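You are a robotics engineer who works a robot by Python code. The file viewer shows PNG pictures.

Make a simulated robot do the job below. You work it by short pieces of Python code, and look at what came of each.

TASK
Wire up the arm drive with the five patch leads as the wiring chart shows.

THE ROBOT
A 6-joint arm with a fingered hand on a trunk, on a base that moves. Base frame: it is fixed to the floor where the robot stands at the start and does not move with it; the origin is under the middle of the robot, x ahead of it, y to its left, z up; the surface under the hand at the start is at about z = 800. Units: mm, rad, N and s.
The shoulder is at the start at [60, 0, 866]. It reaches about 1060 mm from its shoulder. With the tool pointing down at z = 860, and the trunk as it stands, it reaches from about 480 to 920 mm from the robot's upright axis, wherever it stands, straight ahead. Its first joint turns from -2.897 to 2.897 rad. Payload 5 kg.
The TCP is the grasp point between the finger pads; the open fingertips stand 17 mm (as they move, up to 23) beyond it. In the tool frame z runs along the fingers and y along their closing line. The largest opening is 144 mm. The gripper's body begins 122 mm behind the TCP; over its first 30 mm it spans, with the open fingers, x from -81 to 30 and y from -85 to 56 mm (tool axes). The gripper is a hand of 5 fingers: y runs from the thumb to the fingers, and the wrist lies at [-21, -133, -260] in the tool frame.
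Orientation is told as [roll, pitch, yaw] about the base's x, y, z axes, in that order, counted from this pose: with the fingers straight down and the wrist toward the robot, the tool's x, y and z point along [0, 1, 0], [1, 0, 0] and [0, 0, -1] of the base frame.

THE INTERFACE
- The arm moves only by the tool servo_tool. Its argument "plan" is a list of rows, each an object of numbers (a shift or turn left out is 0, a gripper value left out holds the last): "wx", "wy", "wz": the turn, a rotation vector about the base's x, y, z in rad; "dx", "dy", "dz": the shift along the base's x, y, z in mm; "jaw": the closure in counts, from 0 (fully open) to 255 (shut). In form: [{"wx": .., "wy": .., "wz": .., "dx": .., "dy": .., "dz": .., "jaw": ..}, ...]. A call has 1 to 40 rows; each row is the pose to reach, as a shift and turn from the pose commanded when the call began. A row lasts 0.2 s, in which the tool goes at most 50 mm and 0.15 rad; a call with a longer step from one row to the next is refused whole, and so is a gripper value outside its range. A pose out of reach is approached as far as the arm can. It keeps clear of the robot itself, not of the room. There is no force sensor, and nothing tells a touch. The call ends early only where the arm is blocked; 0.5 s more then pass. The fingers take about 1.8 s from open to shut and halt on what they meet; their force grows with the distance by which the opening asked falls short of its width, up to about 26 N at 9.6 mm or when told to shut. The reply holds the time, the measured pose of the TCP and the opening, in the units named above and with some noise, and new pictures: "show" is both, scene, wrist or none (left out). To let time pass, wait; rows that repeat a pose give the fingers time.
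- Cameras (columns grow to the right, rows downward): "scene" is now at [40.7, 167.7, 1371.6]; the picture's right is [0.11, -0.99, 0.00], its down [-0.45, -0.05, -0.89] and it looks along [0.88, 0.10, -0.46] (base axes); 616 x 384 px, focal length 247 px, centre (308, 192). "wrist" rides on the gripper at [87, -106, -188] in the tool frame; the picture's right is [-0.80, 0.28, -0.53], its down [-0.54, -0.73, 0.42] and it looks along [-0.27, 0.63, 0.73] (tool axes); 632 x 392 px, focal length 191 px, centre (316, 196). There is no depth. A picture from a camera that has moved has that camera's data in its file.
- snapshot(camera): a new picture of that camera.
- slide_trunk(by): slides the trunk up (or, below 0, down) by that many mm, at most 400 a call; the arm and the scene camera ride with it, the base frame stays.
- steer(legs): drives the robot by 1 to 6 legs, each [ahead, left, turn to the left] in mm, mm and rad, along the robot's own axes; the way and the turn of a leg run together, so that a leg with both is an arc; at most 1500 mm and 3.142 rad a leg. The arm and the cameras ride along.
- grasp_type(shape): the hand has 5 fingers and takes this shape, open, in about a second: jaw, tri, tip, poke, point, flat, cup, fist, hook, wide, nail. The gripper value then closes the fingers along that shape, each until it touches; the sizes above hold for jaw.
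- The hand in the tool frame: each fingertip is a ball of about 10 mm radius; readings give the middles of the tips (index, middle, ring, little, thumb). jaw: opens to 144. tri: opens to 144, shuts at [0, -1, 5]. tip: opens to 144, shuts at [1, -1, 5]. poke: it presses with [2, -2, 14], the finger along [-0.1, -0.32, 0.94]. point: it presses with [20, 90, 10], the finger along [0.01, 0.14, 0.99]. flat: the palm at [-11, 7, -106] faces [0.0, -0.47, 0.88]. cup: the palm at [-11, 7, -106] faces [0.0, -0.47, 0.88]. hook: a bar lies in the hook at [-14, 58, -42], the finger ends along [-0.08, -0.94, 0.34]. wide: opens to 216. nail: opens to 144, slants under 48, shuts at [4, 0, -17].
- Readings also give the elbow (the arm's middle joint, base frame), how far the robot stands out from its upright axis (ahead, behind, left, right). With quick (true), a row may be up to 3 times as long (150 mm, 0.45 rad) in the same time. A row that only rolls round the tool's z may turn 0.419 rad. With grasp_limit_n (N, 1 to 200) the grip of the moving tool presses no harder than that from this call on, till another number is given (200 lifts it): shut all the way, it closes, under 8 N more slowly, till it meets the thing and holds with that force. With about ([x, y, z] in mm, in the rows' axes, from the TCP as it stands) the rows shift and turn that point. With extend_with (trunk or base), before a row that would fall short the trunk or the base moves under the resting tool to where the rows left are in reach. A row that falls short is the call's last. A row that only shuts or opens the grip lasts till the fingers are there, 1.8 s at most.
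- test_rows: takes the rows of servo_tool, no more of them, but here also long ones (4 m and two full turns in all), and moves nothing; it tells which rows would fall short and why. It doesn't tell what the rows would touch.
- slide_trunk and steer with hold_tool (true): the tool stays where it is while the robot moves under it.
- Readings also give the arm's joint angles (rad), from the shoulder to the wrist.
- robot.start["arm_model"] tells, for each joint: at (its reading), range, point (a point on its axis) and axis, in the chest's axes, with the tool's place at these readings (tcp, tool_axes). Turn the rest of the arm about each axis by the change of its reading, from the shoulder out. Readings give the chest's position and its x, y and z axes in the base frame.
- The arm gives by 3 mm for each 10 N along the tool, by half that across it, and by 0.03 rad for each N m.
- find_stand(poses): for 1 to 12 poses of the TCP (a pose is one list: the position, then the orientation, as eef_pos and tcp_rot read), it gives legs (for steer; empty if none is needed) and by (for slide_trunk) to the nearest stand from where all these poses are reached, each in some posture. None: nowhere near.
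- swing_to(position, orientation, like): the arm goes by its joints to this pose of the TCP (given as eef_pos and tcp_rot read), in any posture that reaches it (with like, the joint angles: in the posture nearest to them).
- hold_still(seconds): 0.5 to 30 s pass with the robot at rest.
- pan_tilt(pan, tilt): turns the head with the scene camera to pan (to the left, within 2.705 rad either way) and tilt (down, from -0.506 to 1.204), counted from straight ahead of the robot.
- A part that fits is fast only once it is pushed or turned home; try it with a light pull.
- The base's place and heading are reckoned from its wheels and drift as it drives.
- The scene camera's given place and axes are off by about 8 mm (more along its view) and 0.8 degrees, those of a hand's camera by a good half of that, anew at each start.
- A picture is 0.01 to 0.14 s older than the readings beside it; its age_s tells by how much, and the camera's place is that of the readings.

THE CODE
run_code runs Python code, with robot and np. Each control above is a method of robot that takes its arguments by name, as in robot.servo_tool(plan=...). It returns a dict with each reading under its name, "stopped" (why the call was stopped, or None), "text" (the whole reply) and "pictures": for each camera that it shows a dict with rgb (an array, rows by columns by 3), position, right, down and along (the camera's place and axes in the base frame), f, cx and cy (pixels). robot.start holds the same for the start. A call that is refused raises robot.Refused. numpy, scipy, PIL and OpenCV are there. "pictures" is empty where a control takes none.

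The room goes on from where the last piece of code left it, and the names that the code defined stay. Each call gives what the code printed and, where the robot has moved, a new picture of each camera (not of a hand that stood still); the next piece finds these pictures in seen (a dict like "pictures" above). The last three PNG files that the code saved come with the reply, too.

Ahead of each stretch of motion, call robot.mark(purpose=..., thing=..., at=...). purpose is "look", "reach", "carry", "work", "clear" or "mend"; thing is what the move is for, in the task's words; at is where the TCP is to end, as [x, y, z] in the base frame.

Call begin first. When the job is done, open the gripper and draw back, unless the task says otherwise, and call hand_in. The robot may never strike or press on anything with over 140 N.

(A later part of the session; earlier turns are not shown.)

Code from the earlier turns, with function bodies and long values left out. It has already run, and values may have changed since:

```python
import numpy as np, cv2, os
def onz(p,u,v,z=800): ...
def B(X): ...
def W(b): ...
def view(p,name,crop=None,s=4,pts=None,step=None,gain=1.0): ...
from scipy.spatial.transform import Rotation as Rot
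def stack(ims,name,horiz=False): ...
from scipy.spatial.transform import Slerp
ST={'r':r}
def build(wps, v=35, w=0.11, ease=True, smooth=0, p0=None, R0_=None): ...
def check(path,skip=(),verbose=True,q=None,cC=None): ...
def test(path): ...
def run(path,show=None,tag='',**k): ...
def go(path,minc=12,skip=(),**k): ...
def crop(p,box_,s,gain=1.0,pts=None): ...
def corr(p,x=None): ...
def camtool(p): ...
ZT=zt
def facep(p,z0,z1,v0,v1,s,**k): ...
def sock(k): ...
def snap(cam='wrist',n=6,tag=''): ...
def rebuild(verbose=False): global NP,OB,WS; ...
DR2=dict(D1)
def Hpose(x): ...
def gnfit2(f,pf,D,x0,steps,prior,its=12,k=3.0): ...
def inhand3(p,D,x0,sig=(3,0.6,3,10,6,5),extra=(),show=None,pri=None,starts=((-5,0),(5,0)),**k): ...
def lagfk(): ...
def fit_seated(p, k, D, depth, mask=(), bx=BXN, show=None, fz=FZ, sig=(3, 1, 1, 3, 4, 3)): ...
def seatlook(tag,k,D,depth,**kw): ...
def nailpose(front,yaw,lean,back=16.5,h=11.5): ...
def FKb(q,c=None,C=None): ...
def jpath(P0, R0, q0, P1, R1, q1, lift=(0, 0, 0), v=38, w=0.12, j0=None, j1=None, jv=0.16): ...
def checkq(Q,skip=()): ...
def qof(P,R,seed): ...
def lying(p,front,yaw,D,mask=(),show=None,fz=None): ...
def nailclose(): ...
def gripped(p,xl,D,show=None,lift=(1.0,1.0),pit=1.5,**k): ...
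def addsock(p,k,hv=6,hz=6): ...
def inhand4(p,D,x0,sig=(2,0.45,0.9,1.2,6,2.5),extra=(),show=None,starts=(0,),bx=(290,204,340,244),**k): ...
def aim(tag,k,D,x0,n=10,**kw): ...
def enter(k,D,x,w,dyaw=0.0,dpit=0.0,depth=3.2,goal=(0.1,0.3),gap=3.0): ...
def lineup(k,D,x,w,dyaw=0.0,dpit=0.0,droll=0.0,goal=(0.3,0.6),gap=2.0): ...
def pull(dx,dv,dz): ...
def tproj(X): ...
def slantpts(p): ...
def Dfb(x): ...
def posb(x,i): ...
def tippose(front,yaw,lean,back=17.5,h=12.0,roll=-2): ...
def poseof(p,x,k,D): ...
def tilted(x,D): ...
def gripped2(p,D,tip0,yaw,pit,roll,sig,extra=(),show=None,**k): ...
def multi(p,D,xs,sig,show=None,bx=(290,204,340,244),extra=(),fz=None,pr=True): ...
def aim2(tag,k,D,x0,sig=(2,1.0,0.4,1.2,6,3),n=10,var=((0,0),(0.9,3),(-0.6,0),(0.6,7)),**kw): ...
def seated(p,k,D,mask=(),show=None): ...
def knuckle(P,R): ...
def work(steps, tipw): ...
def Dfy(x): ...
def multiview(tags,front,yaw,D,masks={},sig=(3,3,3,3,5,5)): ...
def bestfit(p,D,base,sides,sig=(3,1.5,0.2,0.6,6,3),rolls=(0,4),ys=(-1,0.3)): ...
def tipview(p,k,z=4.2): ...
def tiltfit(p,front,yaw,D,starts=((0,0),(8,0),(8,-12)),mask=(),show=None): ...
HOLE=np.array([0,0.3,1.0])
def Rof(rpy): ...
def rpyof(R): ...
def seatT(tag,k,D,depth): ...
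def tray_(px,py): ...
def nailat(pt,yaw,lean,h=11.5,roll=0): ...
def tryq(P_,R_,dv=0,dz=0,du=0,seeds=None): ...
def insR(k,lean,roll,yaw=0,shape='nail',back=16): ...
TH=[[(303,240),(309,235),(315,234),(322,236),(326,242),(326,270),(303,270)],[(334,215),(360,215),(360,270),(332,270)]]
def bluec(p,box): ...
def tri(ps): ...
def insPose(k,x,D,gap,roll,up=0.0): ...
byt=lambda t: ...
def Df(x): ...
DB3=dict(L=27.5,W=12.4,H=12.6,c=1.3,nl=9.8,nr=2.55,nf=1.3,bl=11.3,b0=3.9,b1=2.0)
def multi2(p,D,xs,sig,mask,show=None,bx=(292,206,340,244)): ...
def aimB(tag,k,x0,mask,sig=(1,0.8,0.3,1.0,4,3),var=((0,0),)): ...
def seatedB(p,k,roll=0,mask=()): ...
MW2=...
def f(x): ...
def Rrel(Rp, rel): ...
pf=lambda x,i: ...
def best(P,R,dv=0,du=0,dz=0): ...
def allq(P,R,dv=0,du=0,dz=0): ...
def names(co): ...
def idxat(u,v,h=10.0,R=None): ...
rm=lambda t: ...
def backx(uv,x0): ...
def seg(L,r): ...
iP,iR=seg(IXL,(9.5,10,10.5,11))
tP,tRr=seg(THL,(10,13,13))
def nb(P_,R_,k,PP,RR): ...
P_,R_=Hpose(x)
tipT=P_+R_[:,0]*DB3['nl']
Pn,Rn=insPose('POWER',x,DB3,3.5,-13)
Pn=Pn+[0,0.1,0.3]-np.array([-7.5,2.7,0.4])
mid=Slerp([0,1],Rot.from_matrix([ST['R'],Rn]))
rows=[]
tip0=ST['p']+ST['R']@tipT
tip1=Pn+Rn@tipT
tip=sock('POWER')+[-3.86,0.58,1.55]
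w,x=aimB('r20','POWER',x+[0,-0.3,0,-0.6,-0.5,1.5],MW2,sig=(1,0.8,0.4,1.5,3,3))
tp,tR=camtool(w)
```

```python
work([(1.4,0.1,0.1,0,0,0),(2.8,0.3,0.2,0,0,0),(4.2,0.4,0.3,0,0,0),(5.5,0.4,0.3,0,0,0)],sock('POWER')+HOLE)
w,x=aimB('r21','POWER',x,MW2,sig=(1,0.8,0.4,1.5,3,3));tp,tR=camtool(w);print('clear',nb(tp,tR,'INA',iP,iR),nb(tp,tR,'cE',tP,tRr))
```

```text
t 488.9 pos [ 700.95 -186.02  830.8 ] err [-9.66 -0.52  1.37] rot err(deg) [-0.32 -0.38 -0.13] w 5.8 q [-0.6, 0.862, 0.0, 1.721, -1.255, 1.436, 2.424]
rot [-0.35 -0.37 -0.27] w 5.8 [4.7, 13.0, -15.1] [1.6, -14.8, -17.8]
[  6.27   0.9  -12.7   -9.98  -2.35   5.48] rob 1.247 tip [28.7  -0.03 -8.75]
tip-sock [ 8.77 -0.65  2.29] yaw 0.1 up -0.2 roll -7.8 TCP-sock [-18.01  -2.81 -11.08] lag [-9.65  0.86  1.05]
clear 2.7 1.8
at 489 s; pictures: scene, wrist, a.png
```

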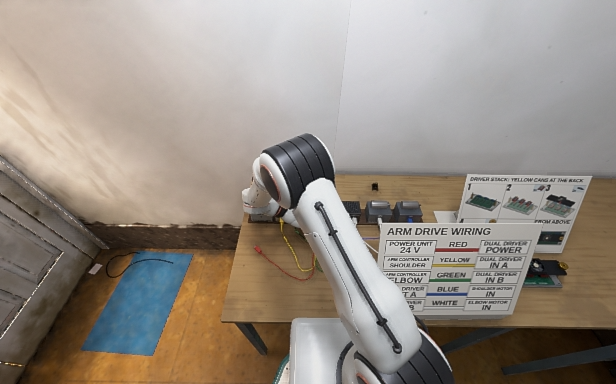

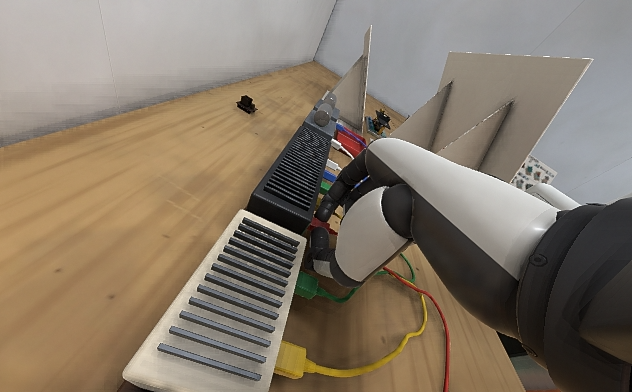

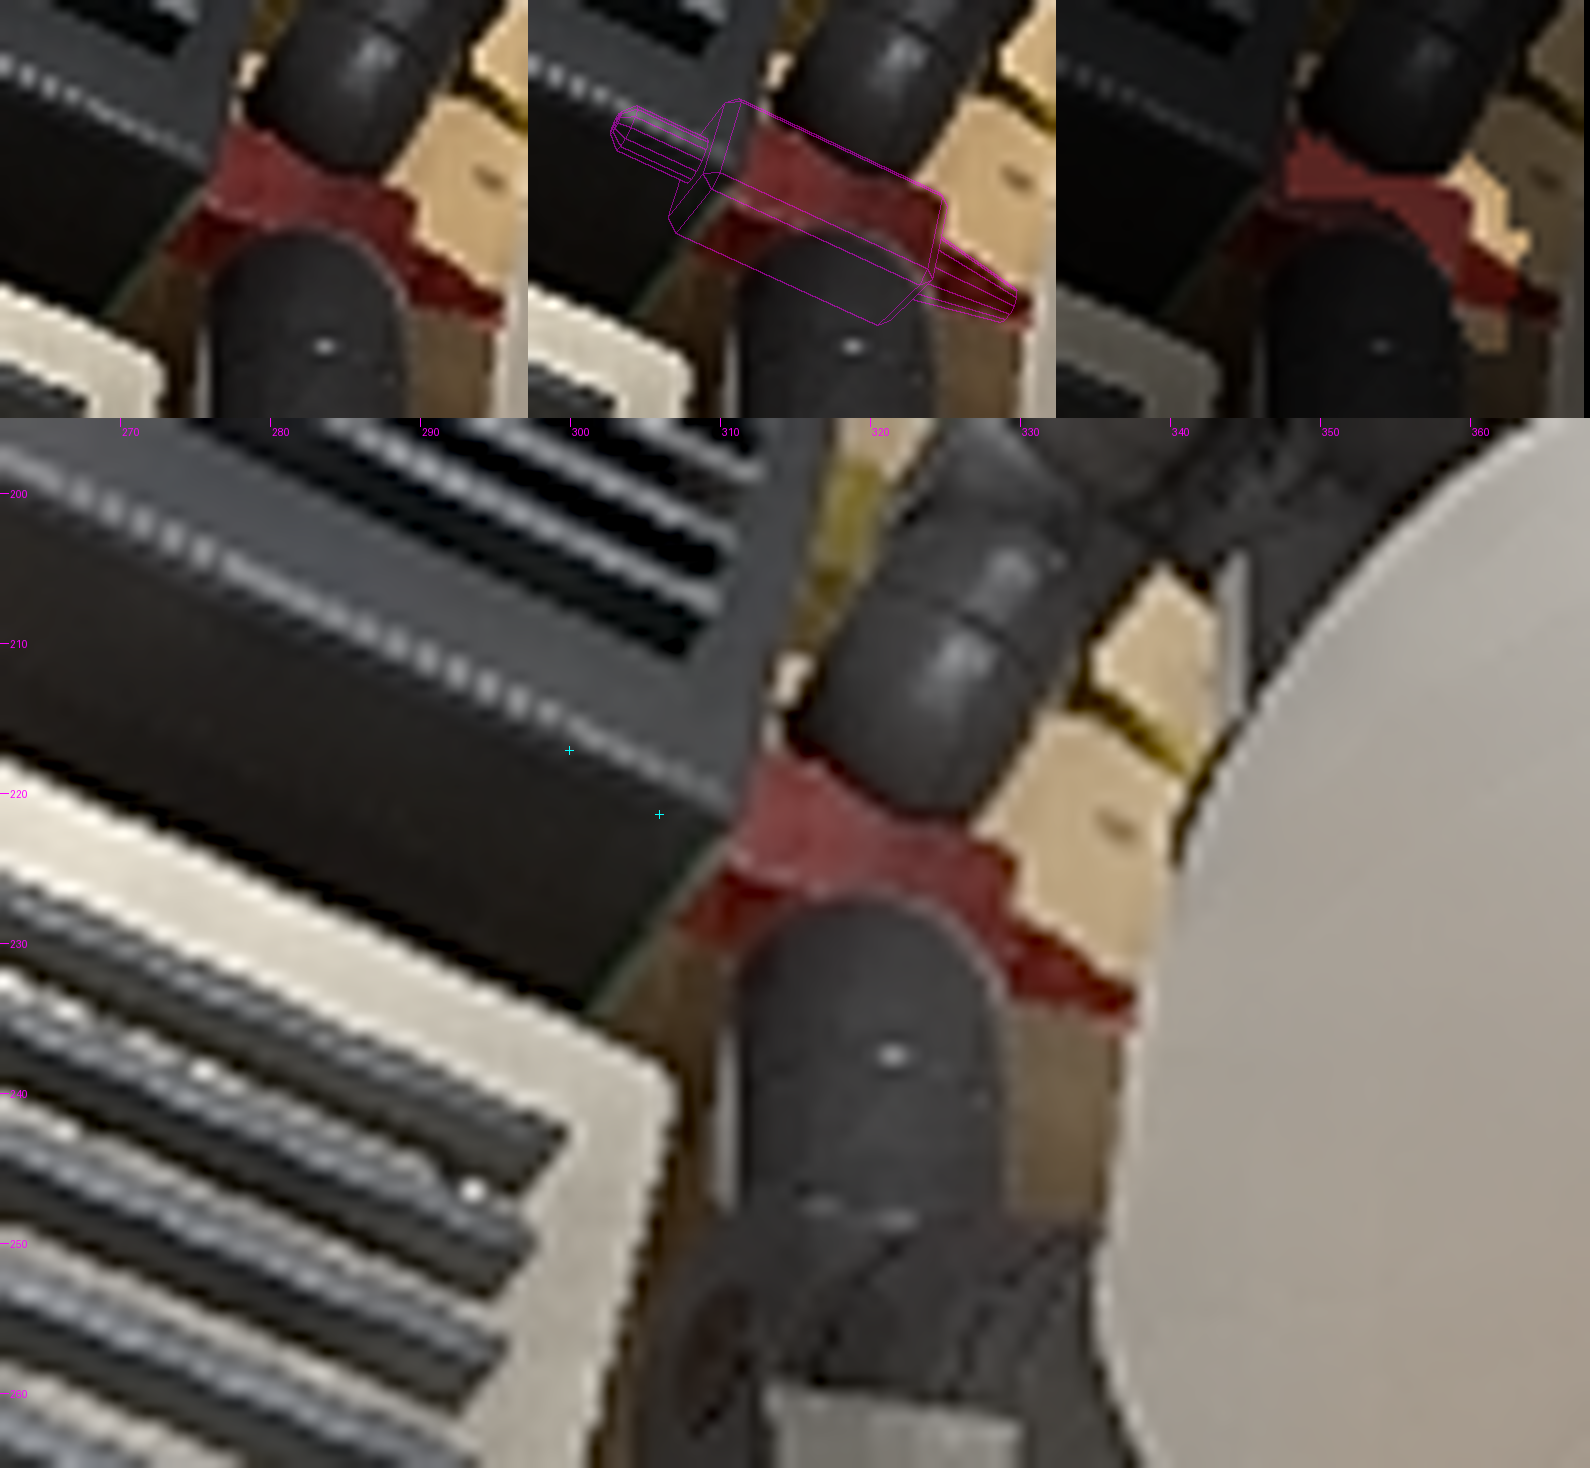

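```python
work([(1.2,0.1,0,0,0,0),(2.4,0.2,0,0,0,0),(3.5,0.3,0,0,0,0),(4.5,0.3,0,0,0,0)],sock('POWER')+HOLE)
w,x=aimB('r22','POWER',x+[0,-0.6,0.3,0,0,1],MW2,sig=(1,0.5,0.3,1.5,3,3));tp,tR=camtool(w);print('clear',nb(tp,tR,'INA',iP,iR),nb(tp,tR,'cE',tP,tRr))
```

```text
t 489.9 pos [ 703.07 -185.17  830.2 ] err [-12.04   0.04   0.77] rot err(deg) [-0.26 -0.32 -0.43] w 5.8 q [-0.599, 0.871, 0.0, 1.709, -1.255, 1.442, 2.417]
rot [-0.39 -0.34 -0.38] w 5.8 [4.7, 13.0, -15.1] [-0.3, -15.0, -17.3]
[  4.94   1.09 -12.7   -9.4   -1.43   8.19] rob 1.141 tip [27.43  0.53 -8.98]
tip-sock [ 9.82 -1.09  1.89] yaw -0.7 up 0.5 roll -5.2 TCP-sock [-15.65  -2.71 -11.58] lag [-11.79   0.66   0.54]
clear 2.3 1.5
at 490 s; pictures: scene, wrist, a.png
```

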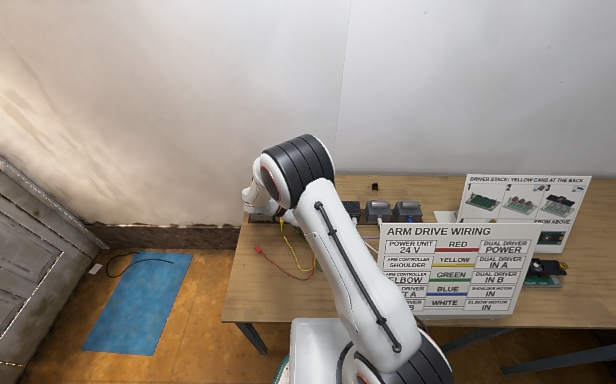

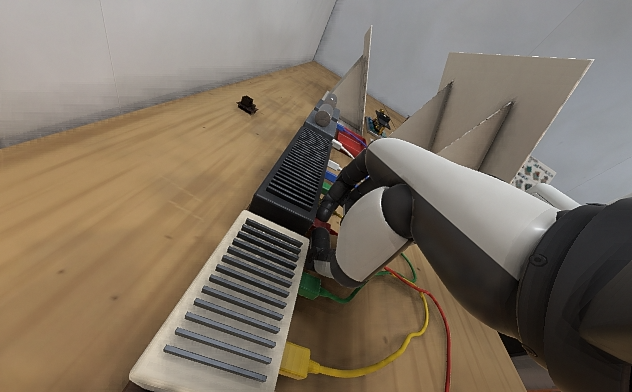

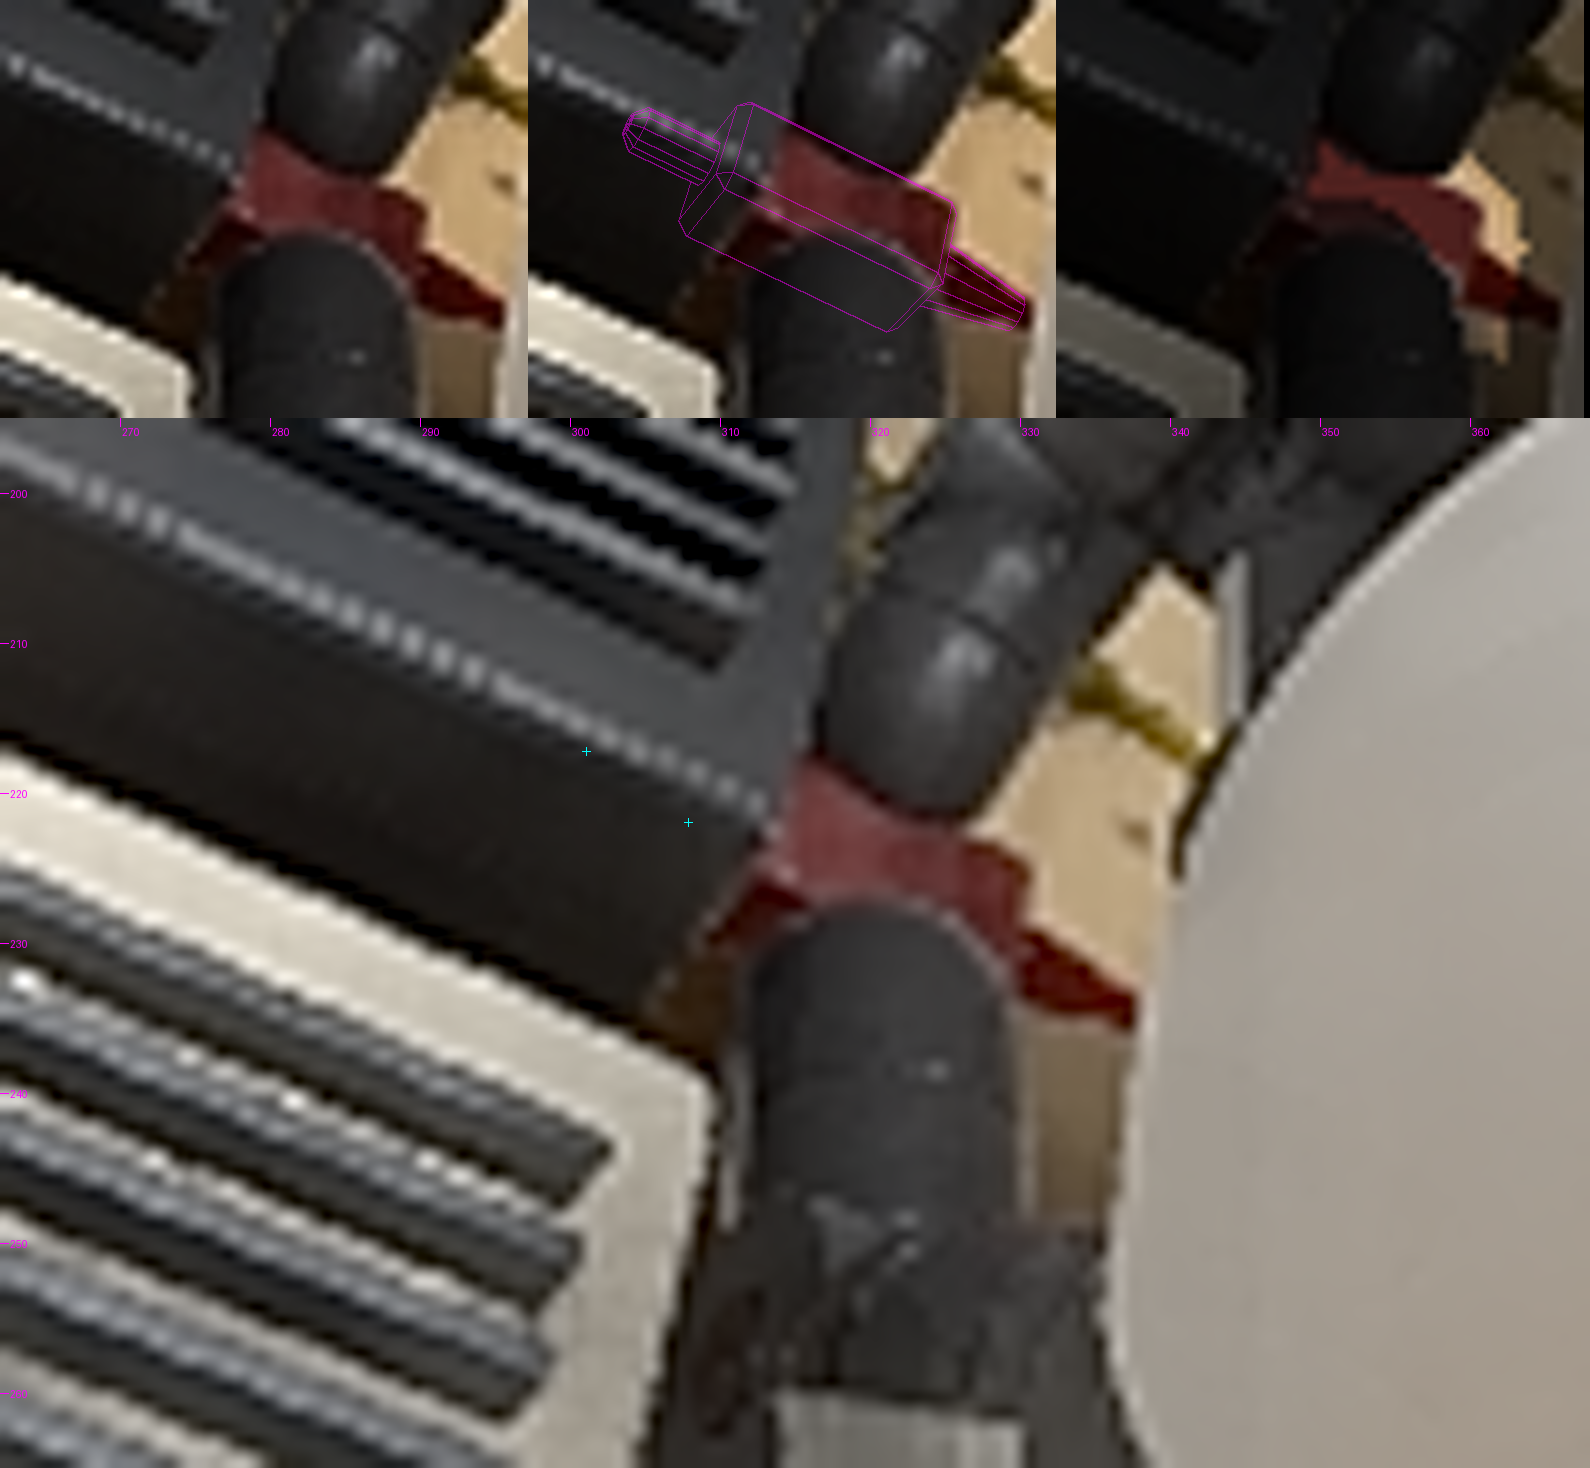

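```python
pull(-10.3,-1.0,0.0)
w,x=aimB('r23','POWER',x+[2.6,-0.8,0.2,0,0,-1],MW2,sig=(1.5,0.5,0.3,1.5,3,3));tp,tR=camtool(w);print('clear',nb(tp,tR,'INA',iP,iR),nb(tp,tR,'cE',tP,tRr))
```

```text
t 490.9 pos [ 701.94 -186.58  830.8 ] err [-2.87 -0.38  1.37] rot err(deg) [-0.09 -0.44  0.11] w 5.7 q [-0.602, 0.859, 0.0, 1.728, -1.255, 1.431, 2.428]
rot [-0.21 -0.39 -0.  ] w 5.7 [4.2, 12.3, -14.4] [1.2, -15.0, -17.8]
[  7.2    0.53 -12.56  -9.71  -1.2    6.94] rob 1.249 tip [29.67  0.05 -8.71]
tip-sock [10.39 -0.14  2.6 ] yaw -0.6 up 0.3 roll -6.3 TCP-sock [-17.33  -2.32 -10.93] lag [-3.16  2.05  1.18]
clear 3.0 1.7
at 491 s; pictures: scene, wrist, a.png
```

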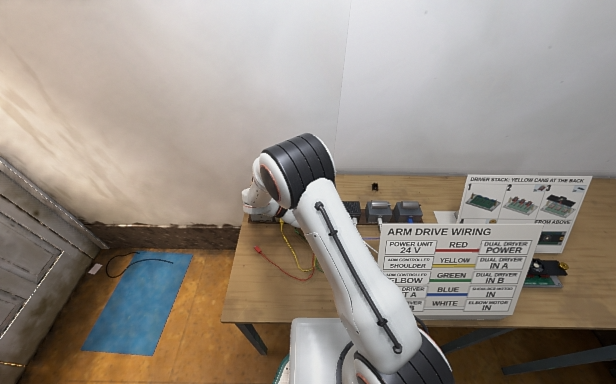

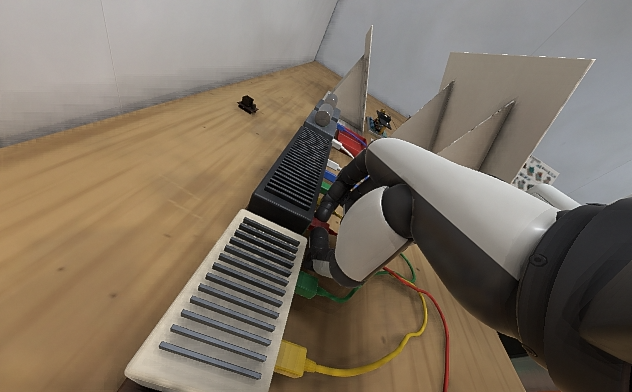

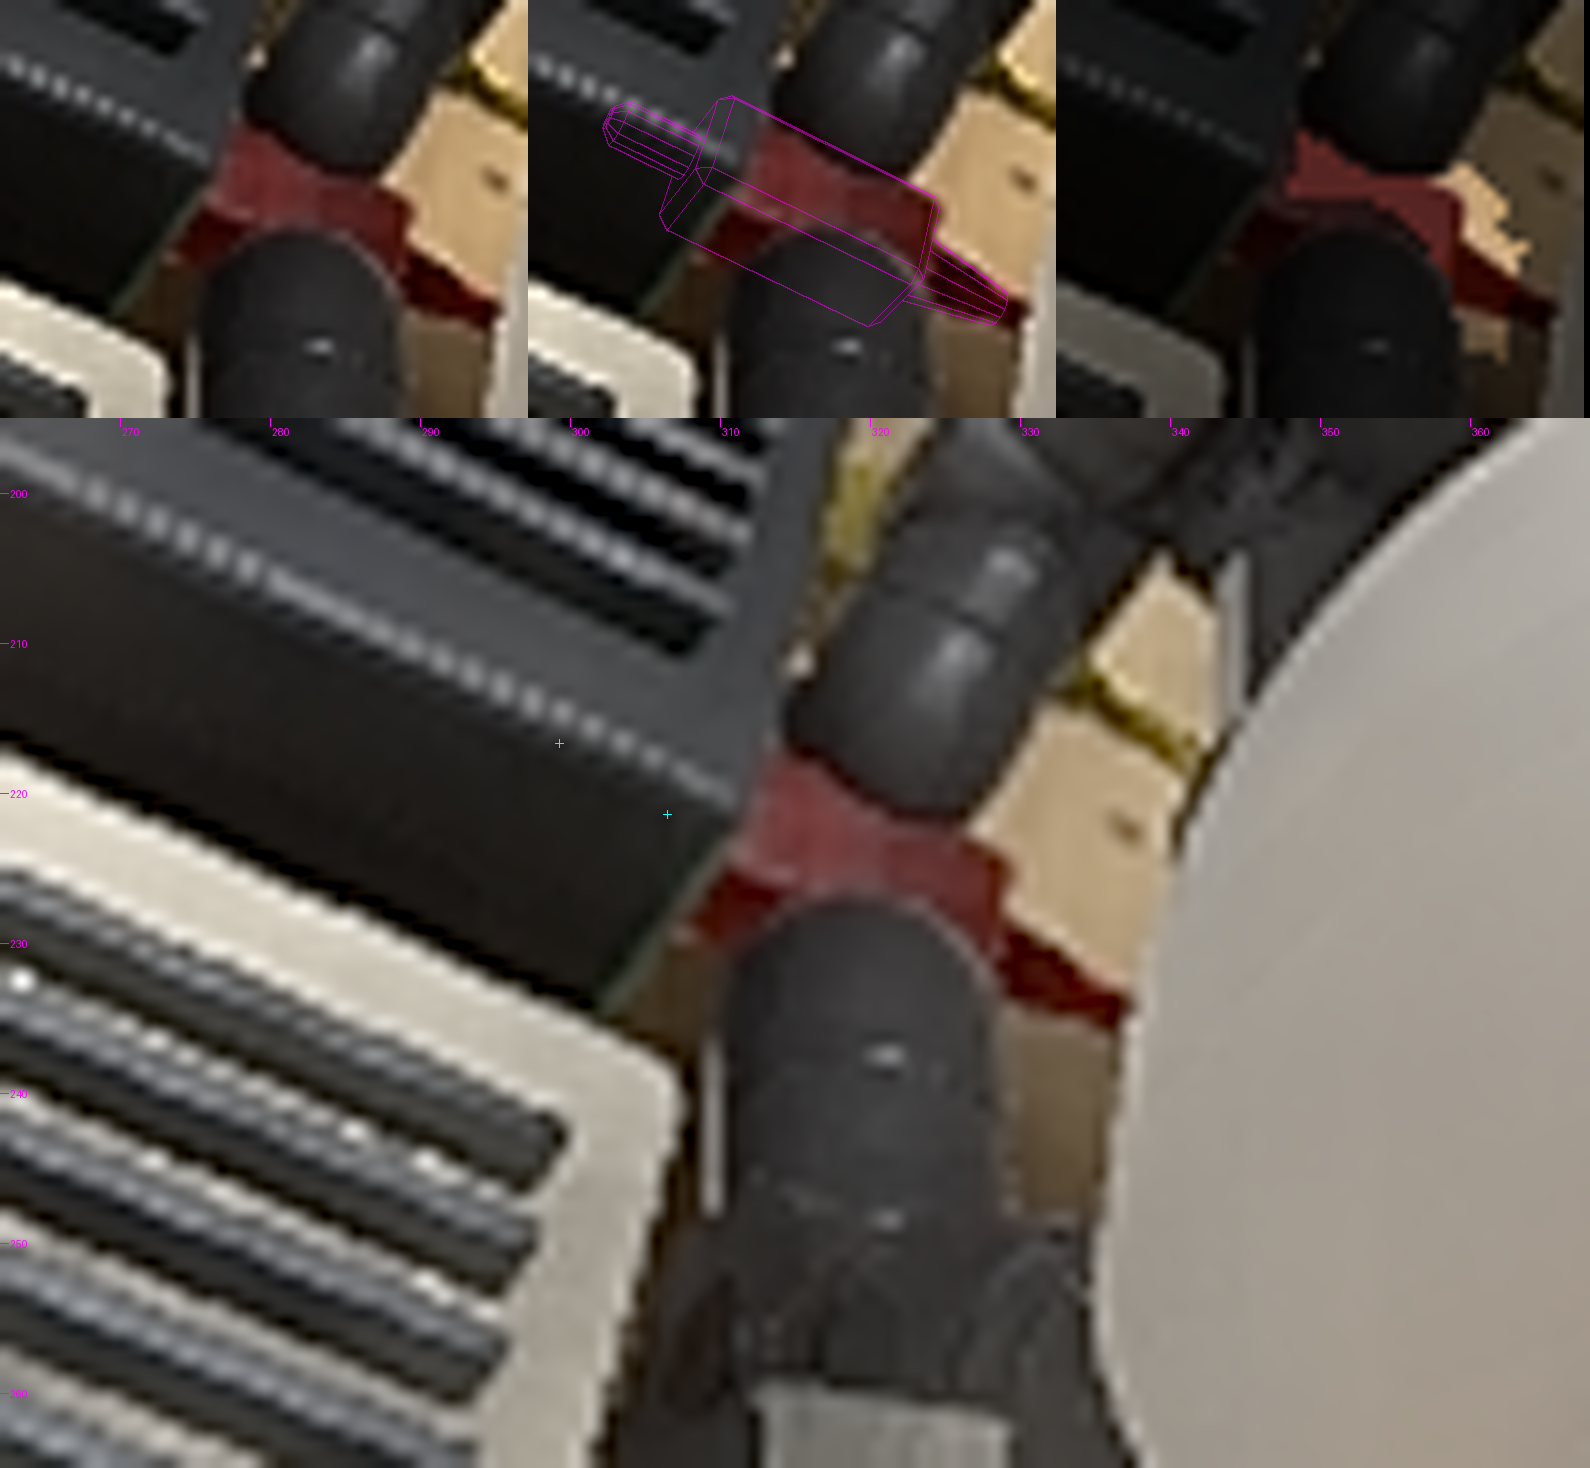

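```python
s=snap('scene',10,tag='r23s');view(s,'c.png',(235,215,335,300),14,gain=1.1)
q_=corr(s);q0=corr(byt('r15s'))
# the twin's earlier, wrist-measured place calibrates the scene camera here
o0=np.array([585.5,38.8,0])-B(onz(q0,254.3,251,ZT+6));o0[2]=0;print(o0)
for uv in ((258.3,249.5),(263,254.5),(272,265)): print(B(onz(q_,*uv,ZT+5))+o0)
```

```text
[ 3.01 -4.56  0.  ]
[593.3   24.8  804.79]
[573.26   4.54 804.79]
[532.92 -33.09 804.79]
at 491 s; pictures: c.png
```

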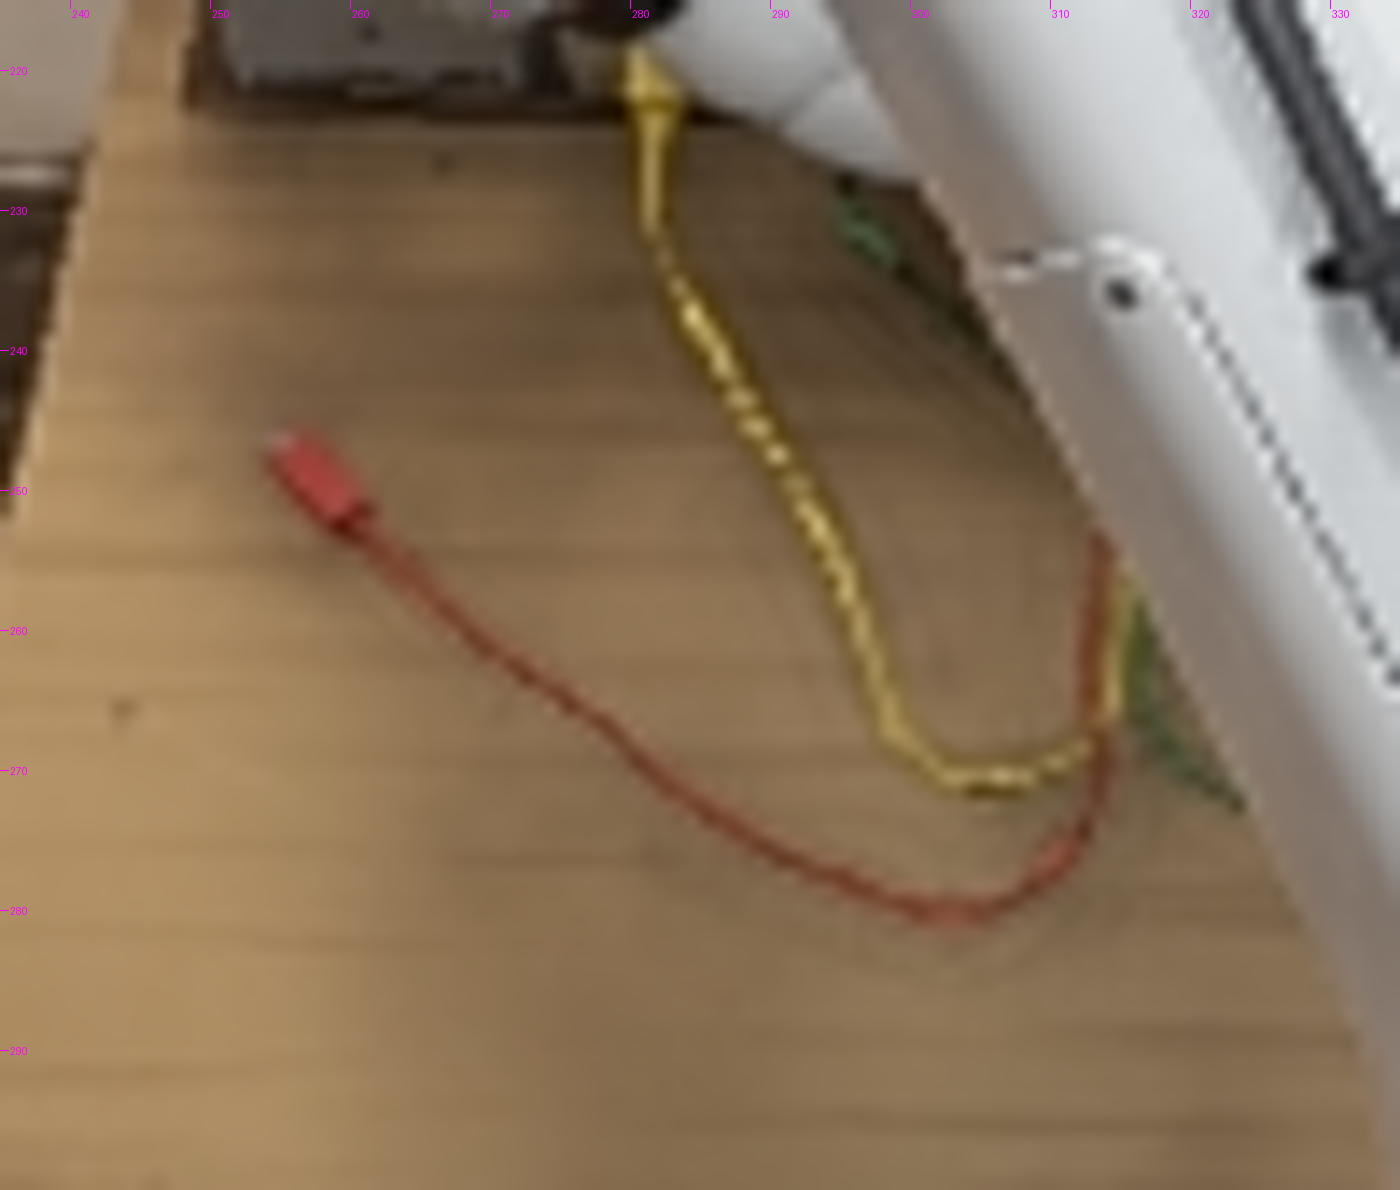

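```python
lag=np.array([-6.8,2.0,0.7]);R0=ST['R'].copy();p1=ST['p']+[3.2,0,0]
Ph,Rh=nailat([591.5,25.7],42,-14,58,0);Ph=Ph-lag;print(best(Ph,Rh),best(Ph-[0,0,47],Rh))
Rm=Slerp([0,1],Rot.from_matrix([R0,Rh]));rm=lambda t:Rm(t).as_matrix()
pathA=[(p1,R0,255),(p1,R0,232)]
ST_j=ST['jaw'];ST['jaw']=232
pathB=build([(p1+[-4,1,24],R0,232,8),(p1+[-22,12,66],rm(0.1),226,22),(np.array([630,-60,905.]),rm(0.6),214,36),(Ph+[3,-10,16],rm(0.97),211,26),(Ph,Rh,211,14)],smooth=1,p0=p1);ST['jaw']=ST_j
q,bad,worst=check(pathB);t=test(pathA+pathB);print(t[:60])
if t.startswith('every') and not bad and min(v[0] for k,v in worst.items() if k!='dev')>12:
    robot.mark(purpose='clear',thing='red lead, first plug',at=W(p1+[-22,12,66]).tolist())
    run(pathA+pathB[:6]);w=snap('wrist',8,tag='r24')
    robot.mark(purpose='reach',thing='red lead, second plug',at=W(Ph-[0,0,47]).tolist())
    run(pathB[6:]);w=snap('wrist',10,tag='r25');rebuild();tp,tR=camtool(w);print(tp-ST['p'])
    sh=[];x1=lying(w,[604,37],42,DB3,mask=TH,show=sh);stack(sh,'a.png');view(byt('r24'),'b.png',(240,140,360,300),9,gain=1.3)
    seatedB(byt('r24'),'POWER',-7);seatedB(byt('r24'),'OUTA',23);seatedB(w,'POWER',-7);seatedB(w,'OUTA',23)
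    view(w,'c.png',None,3)
```

```text
([-0.97, 0.62, 0.0, 2.07, -1.37, 0.9, 2.63], [(77, 'dev', 'hand'), (248, 'chart', 'upper'), (290, 'gusset', 'upper')]) ([-0.97, 0.74, 0.0, 2.04, -1.44, 0.86, 2.75], [(70, 'dev', 'hand'), (246, 'chart', 'upper'), (284, 'foot', 'hand')])
rows 16 maxdq 0.07 qend [-0.97  0.62  0.    2.07 -1.37  0.9   2.62] bad [] {'dev': (-2, 'hand', 0)}
every row is in reach
fingertips at the last pose, as now be
t 493.6 pos [ 678.92 -168.75  890.1 ] err [-7.19  1.32  1.27] rot err(deg) [-0.2  -0.45  0.27] w 16.0 q [-0.651, 0.679, 0.0, 1.854, -1.248, 1.44, 2.372]
t 496.1 pos [591.52  24.24 839.8 ] err [-7.78  0.72  0.07] rot err(deg) [ 0.26 -0.12 -0.08] w 24.2 q [-0.979, 0.609, 0.0, 2.087, -1.368, 0.899, 2.641]
[-7.71  1.48  0.55]
lying [605.05  38.41  43.38] rob 0.87
r24 POWER front-sock [-0.43 -0.06  0.99] down,yaw,roll [  0.17   1.53 -19.59] rob 0.98
r24 OUTA front-sock [-0.25  0.84  0.88] down,yaw,roll [-1.99  0.36 22.09] rob 1.23
r25 POWER front-sock [-4.71 -1.39  1.1 ] down,yaw,roll [-0.6  -6.54 -6.39] rob 2.01
r25 OUTA front-sock [1.05 0.29 1.08] down,yaw,roll [ 1.74  1.27 18.81] rob 2.64
at 496 s; pictures: scene, wrist, a.png, b.png, c.png
```

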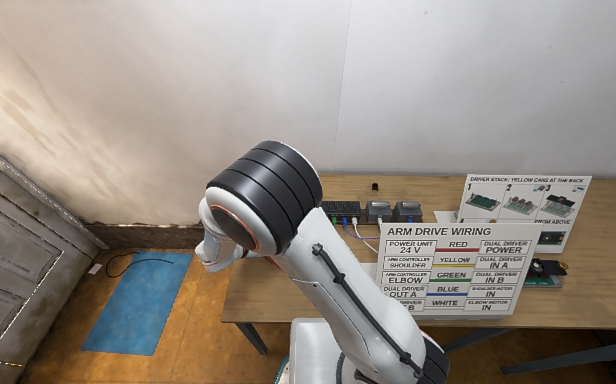

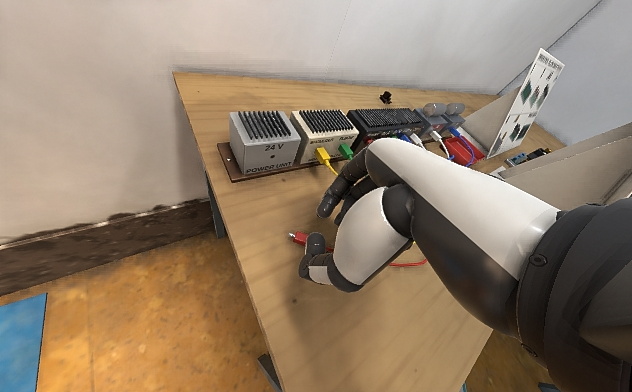

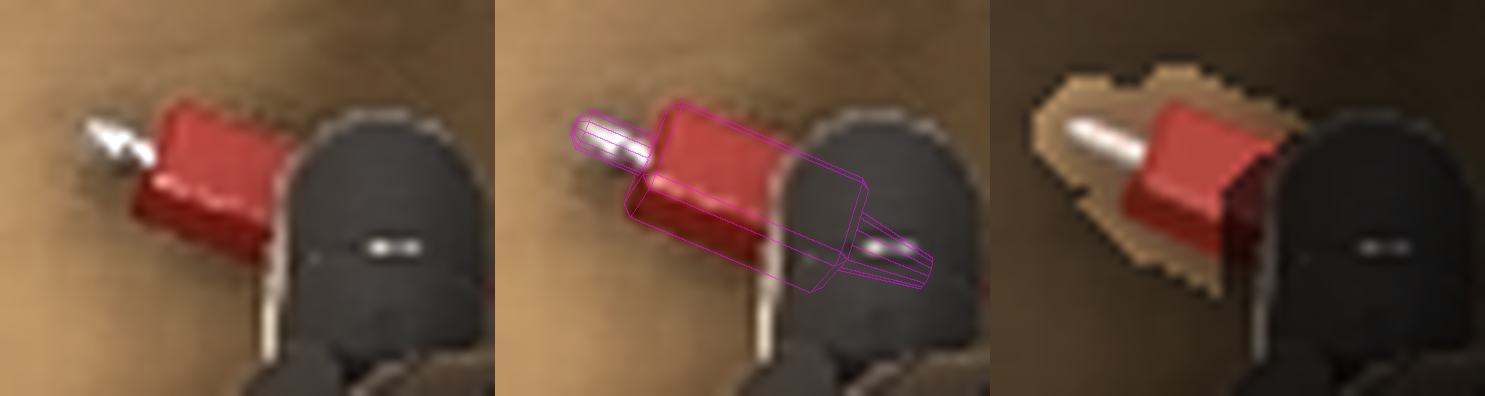

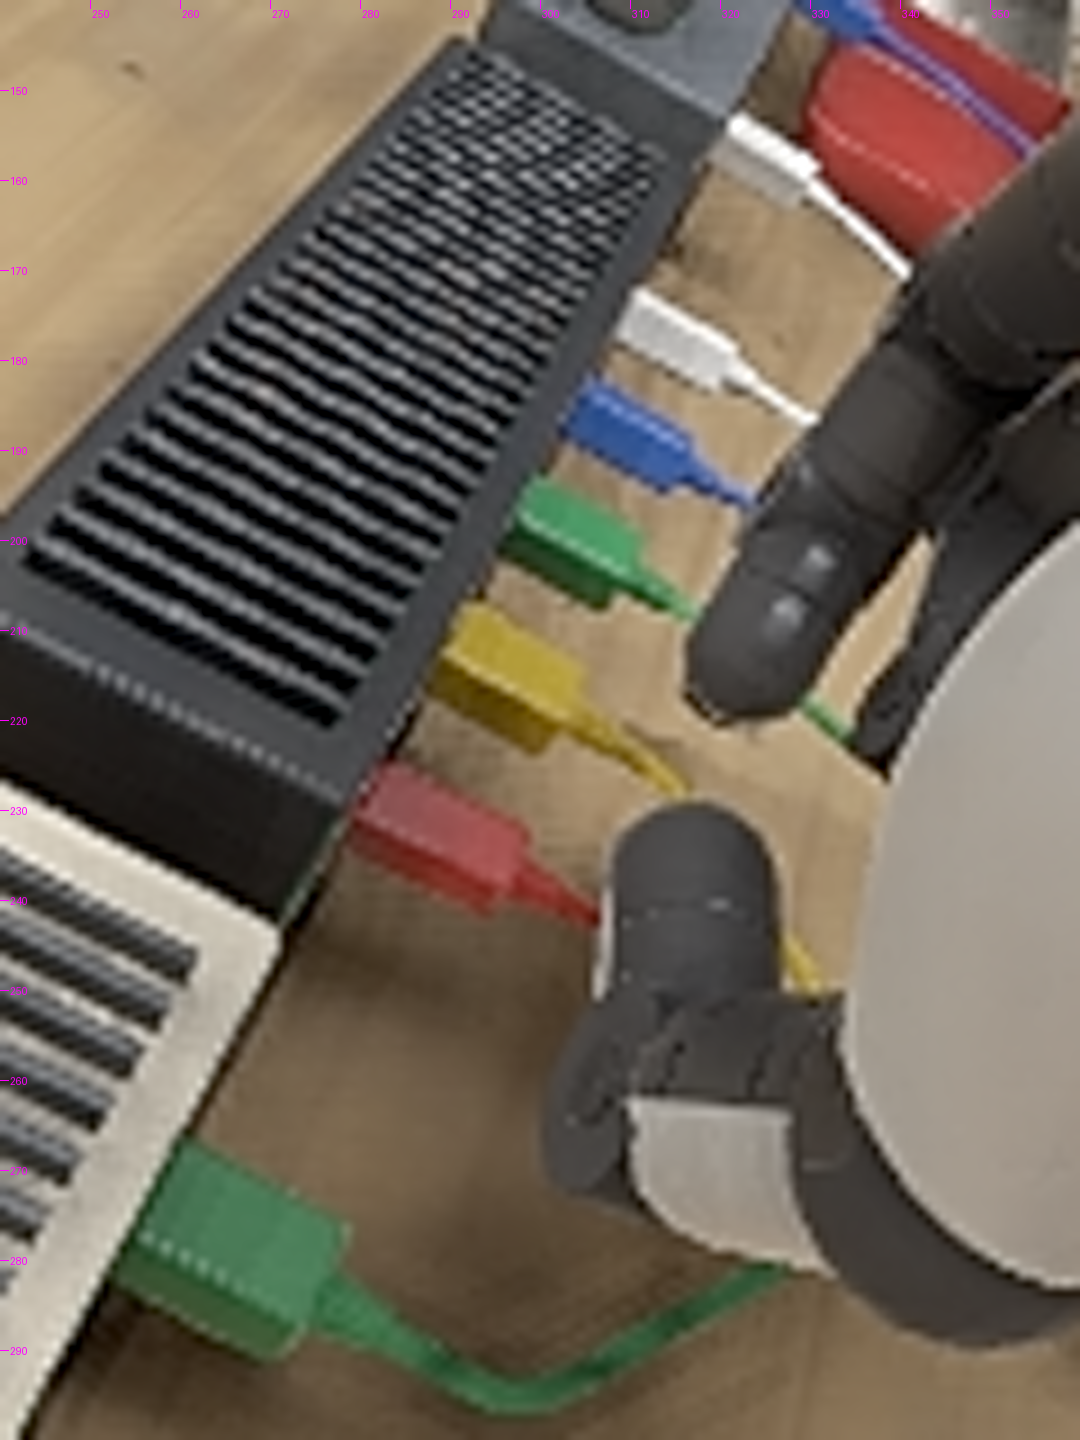

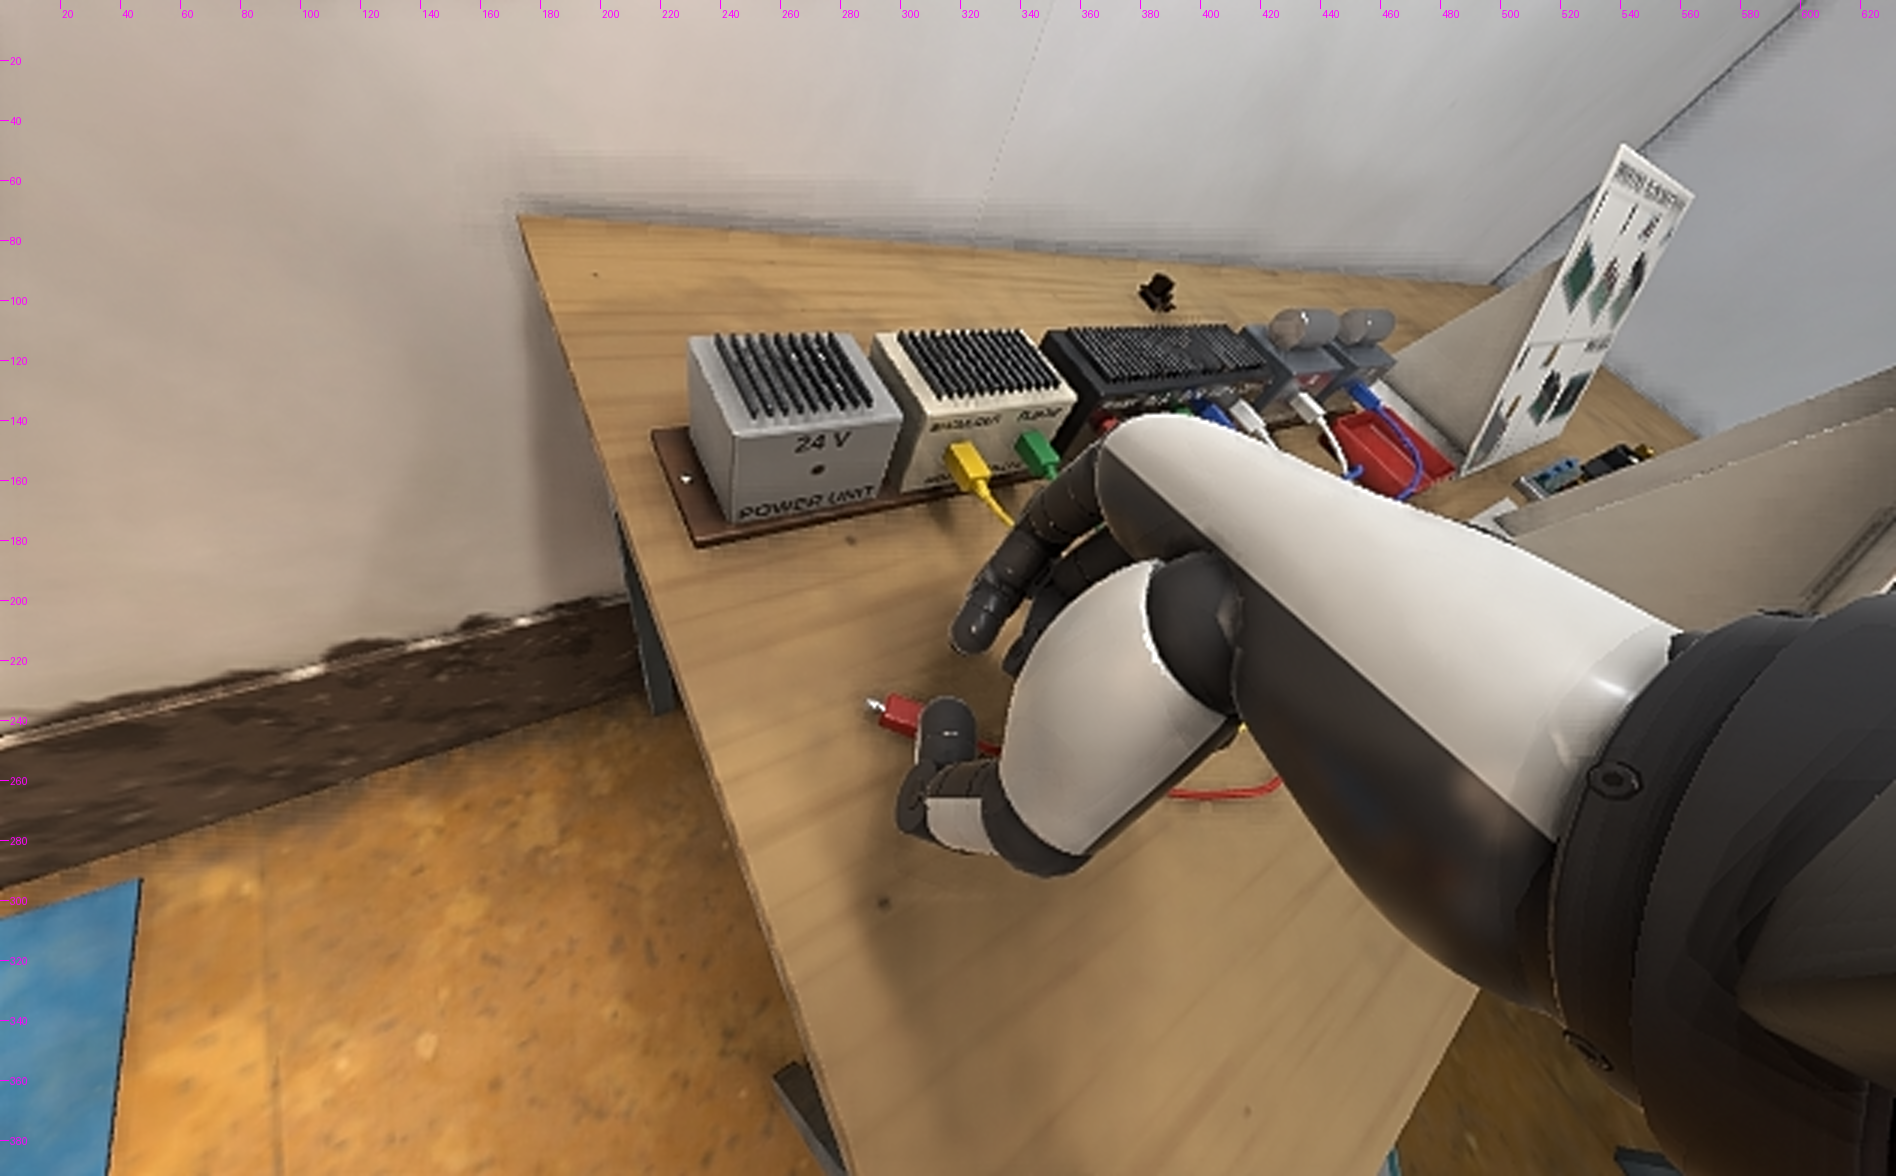

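```python
Pg,Rg=nailpose(x1,x1[2],-14,17.5,10.7);Pc_=Pg-np.array([-7.5,1.5,1.0])
path=build([(Pc_+[0,0,12],Rg,211,16),(Pc_,Rg,211,5)],smooth=1);go(path,minc=12)
p=ST['p'].copy();run([(p,Rg,255)],grasp_limit_n=6);run([(p,Rg,255)]*2,grasp_limit_n=200)
w=snap('wrist',10,tag='r26');rebuild();sh=[];tp,tR=camtool(w);ft=np.array(ST['r']['fingertips']);print(tp-ST['p'],ft[0],ft[4],'h idx,thumb',(tp+tR@ft[0])[2]-ZT,(tp+tR@ft[4])[2]-ZT)
out=multi2(w,DB3,[(8,0,-13,-14,0,0)],(2,1,0.6,2,5,5),MW2,sh);x=out[0][1]
stack(sh+[crop(w,(262,195,368,265),15,1.4)],'a.png')
S=sock('pw');print(S)
stack([facep(byt(t),S[2]-20,S[2]+20,S[1]+22,S[1]-22,20,step=5,pts=[(S[1]+0.3,S[2]+1.0)]) for t in ('r25','r26')],'b.png',True)
```

```text
rows 7 maxdq 0.03 qend [-0.96  0.74  0.    2.04 -1.46  0.85  2.75] bad [] {'dev': (67, 'hand', 5)}
t 497.7 pos [593.35  24.67 794.8 ] err [-7.48 -0.07  2.68] rot err(deg) [-0.05  0.06 -0.09] w 24.6 q [-0.976, 0.728, 0.0, 2.051, -1.452, 0.852, 2.754]
t 498.4 pos [593.    24.46 794.5 ] err [-7.84 -0.28  2.38] rot err(deg) [-0.05  0.06 -0.09] w 13.5 q [-0.976, 0.728, 0.0, 2.053, -1.452, 0.852, 2.754]
t 499.3 pos [593.14  24.6  794.3 ] err [-7.69 -0.14  2.18] rot err(deg) [-0.05  0.06 -0.09] w 7.9 q [-0.976, 0.728, 0.0, 2.051, -1.452, 0.852, 2.754]
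[-8.17  1.73  0.98] [  4.8  12.8 -15.5] [  3.4 -16.4 -19.1] h idx,thumb 9.534978636306619 12.669274287600956
[  8.41   0.19 -12.68 -14.14  -0.33  -6.46] rob 1.452 tip [30.52  0.06 -7.12]
[720.32  28.46 841.53]
at 499 s; pictures: scene, wrist, a.png, b.png
```

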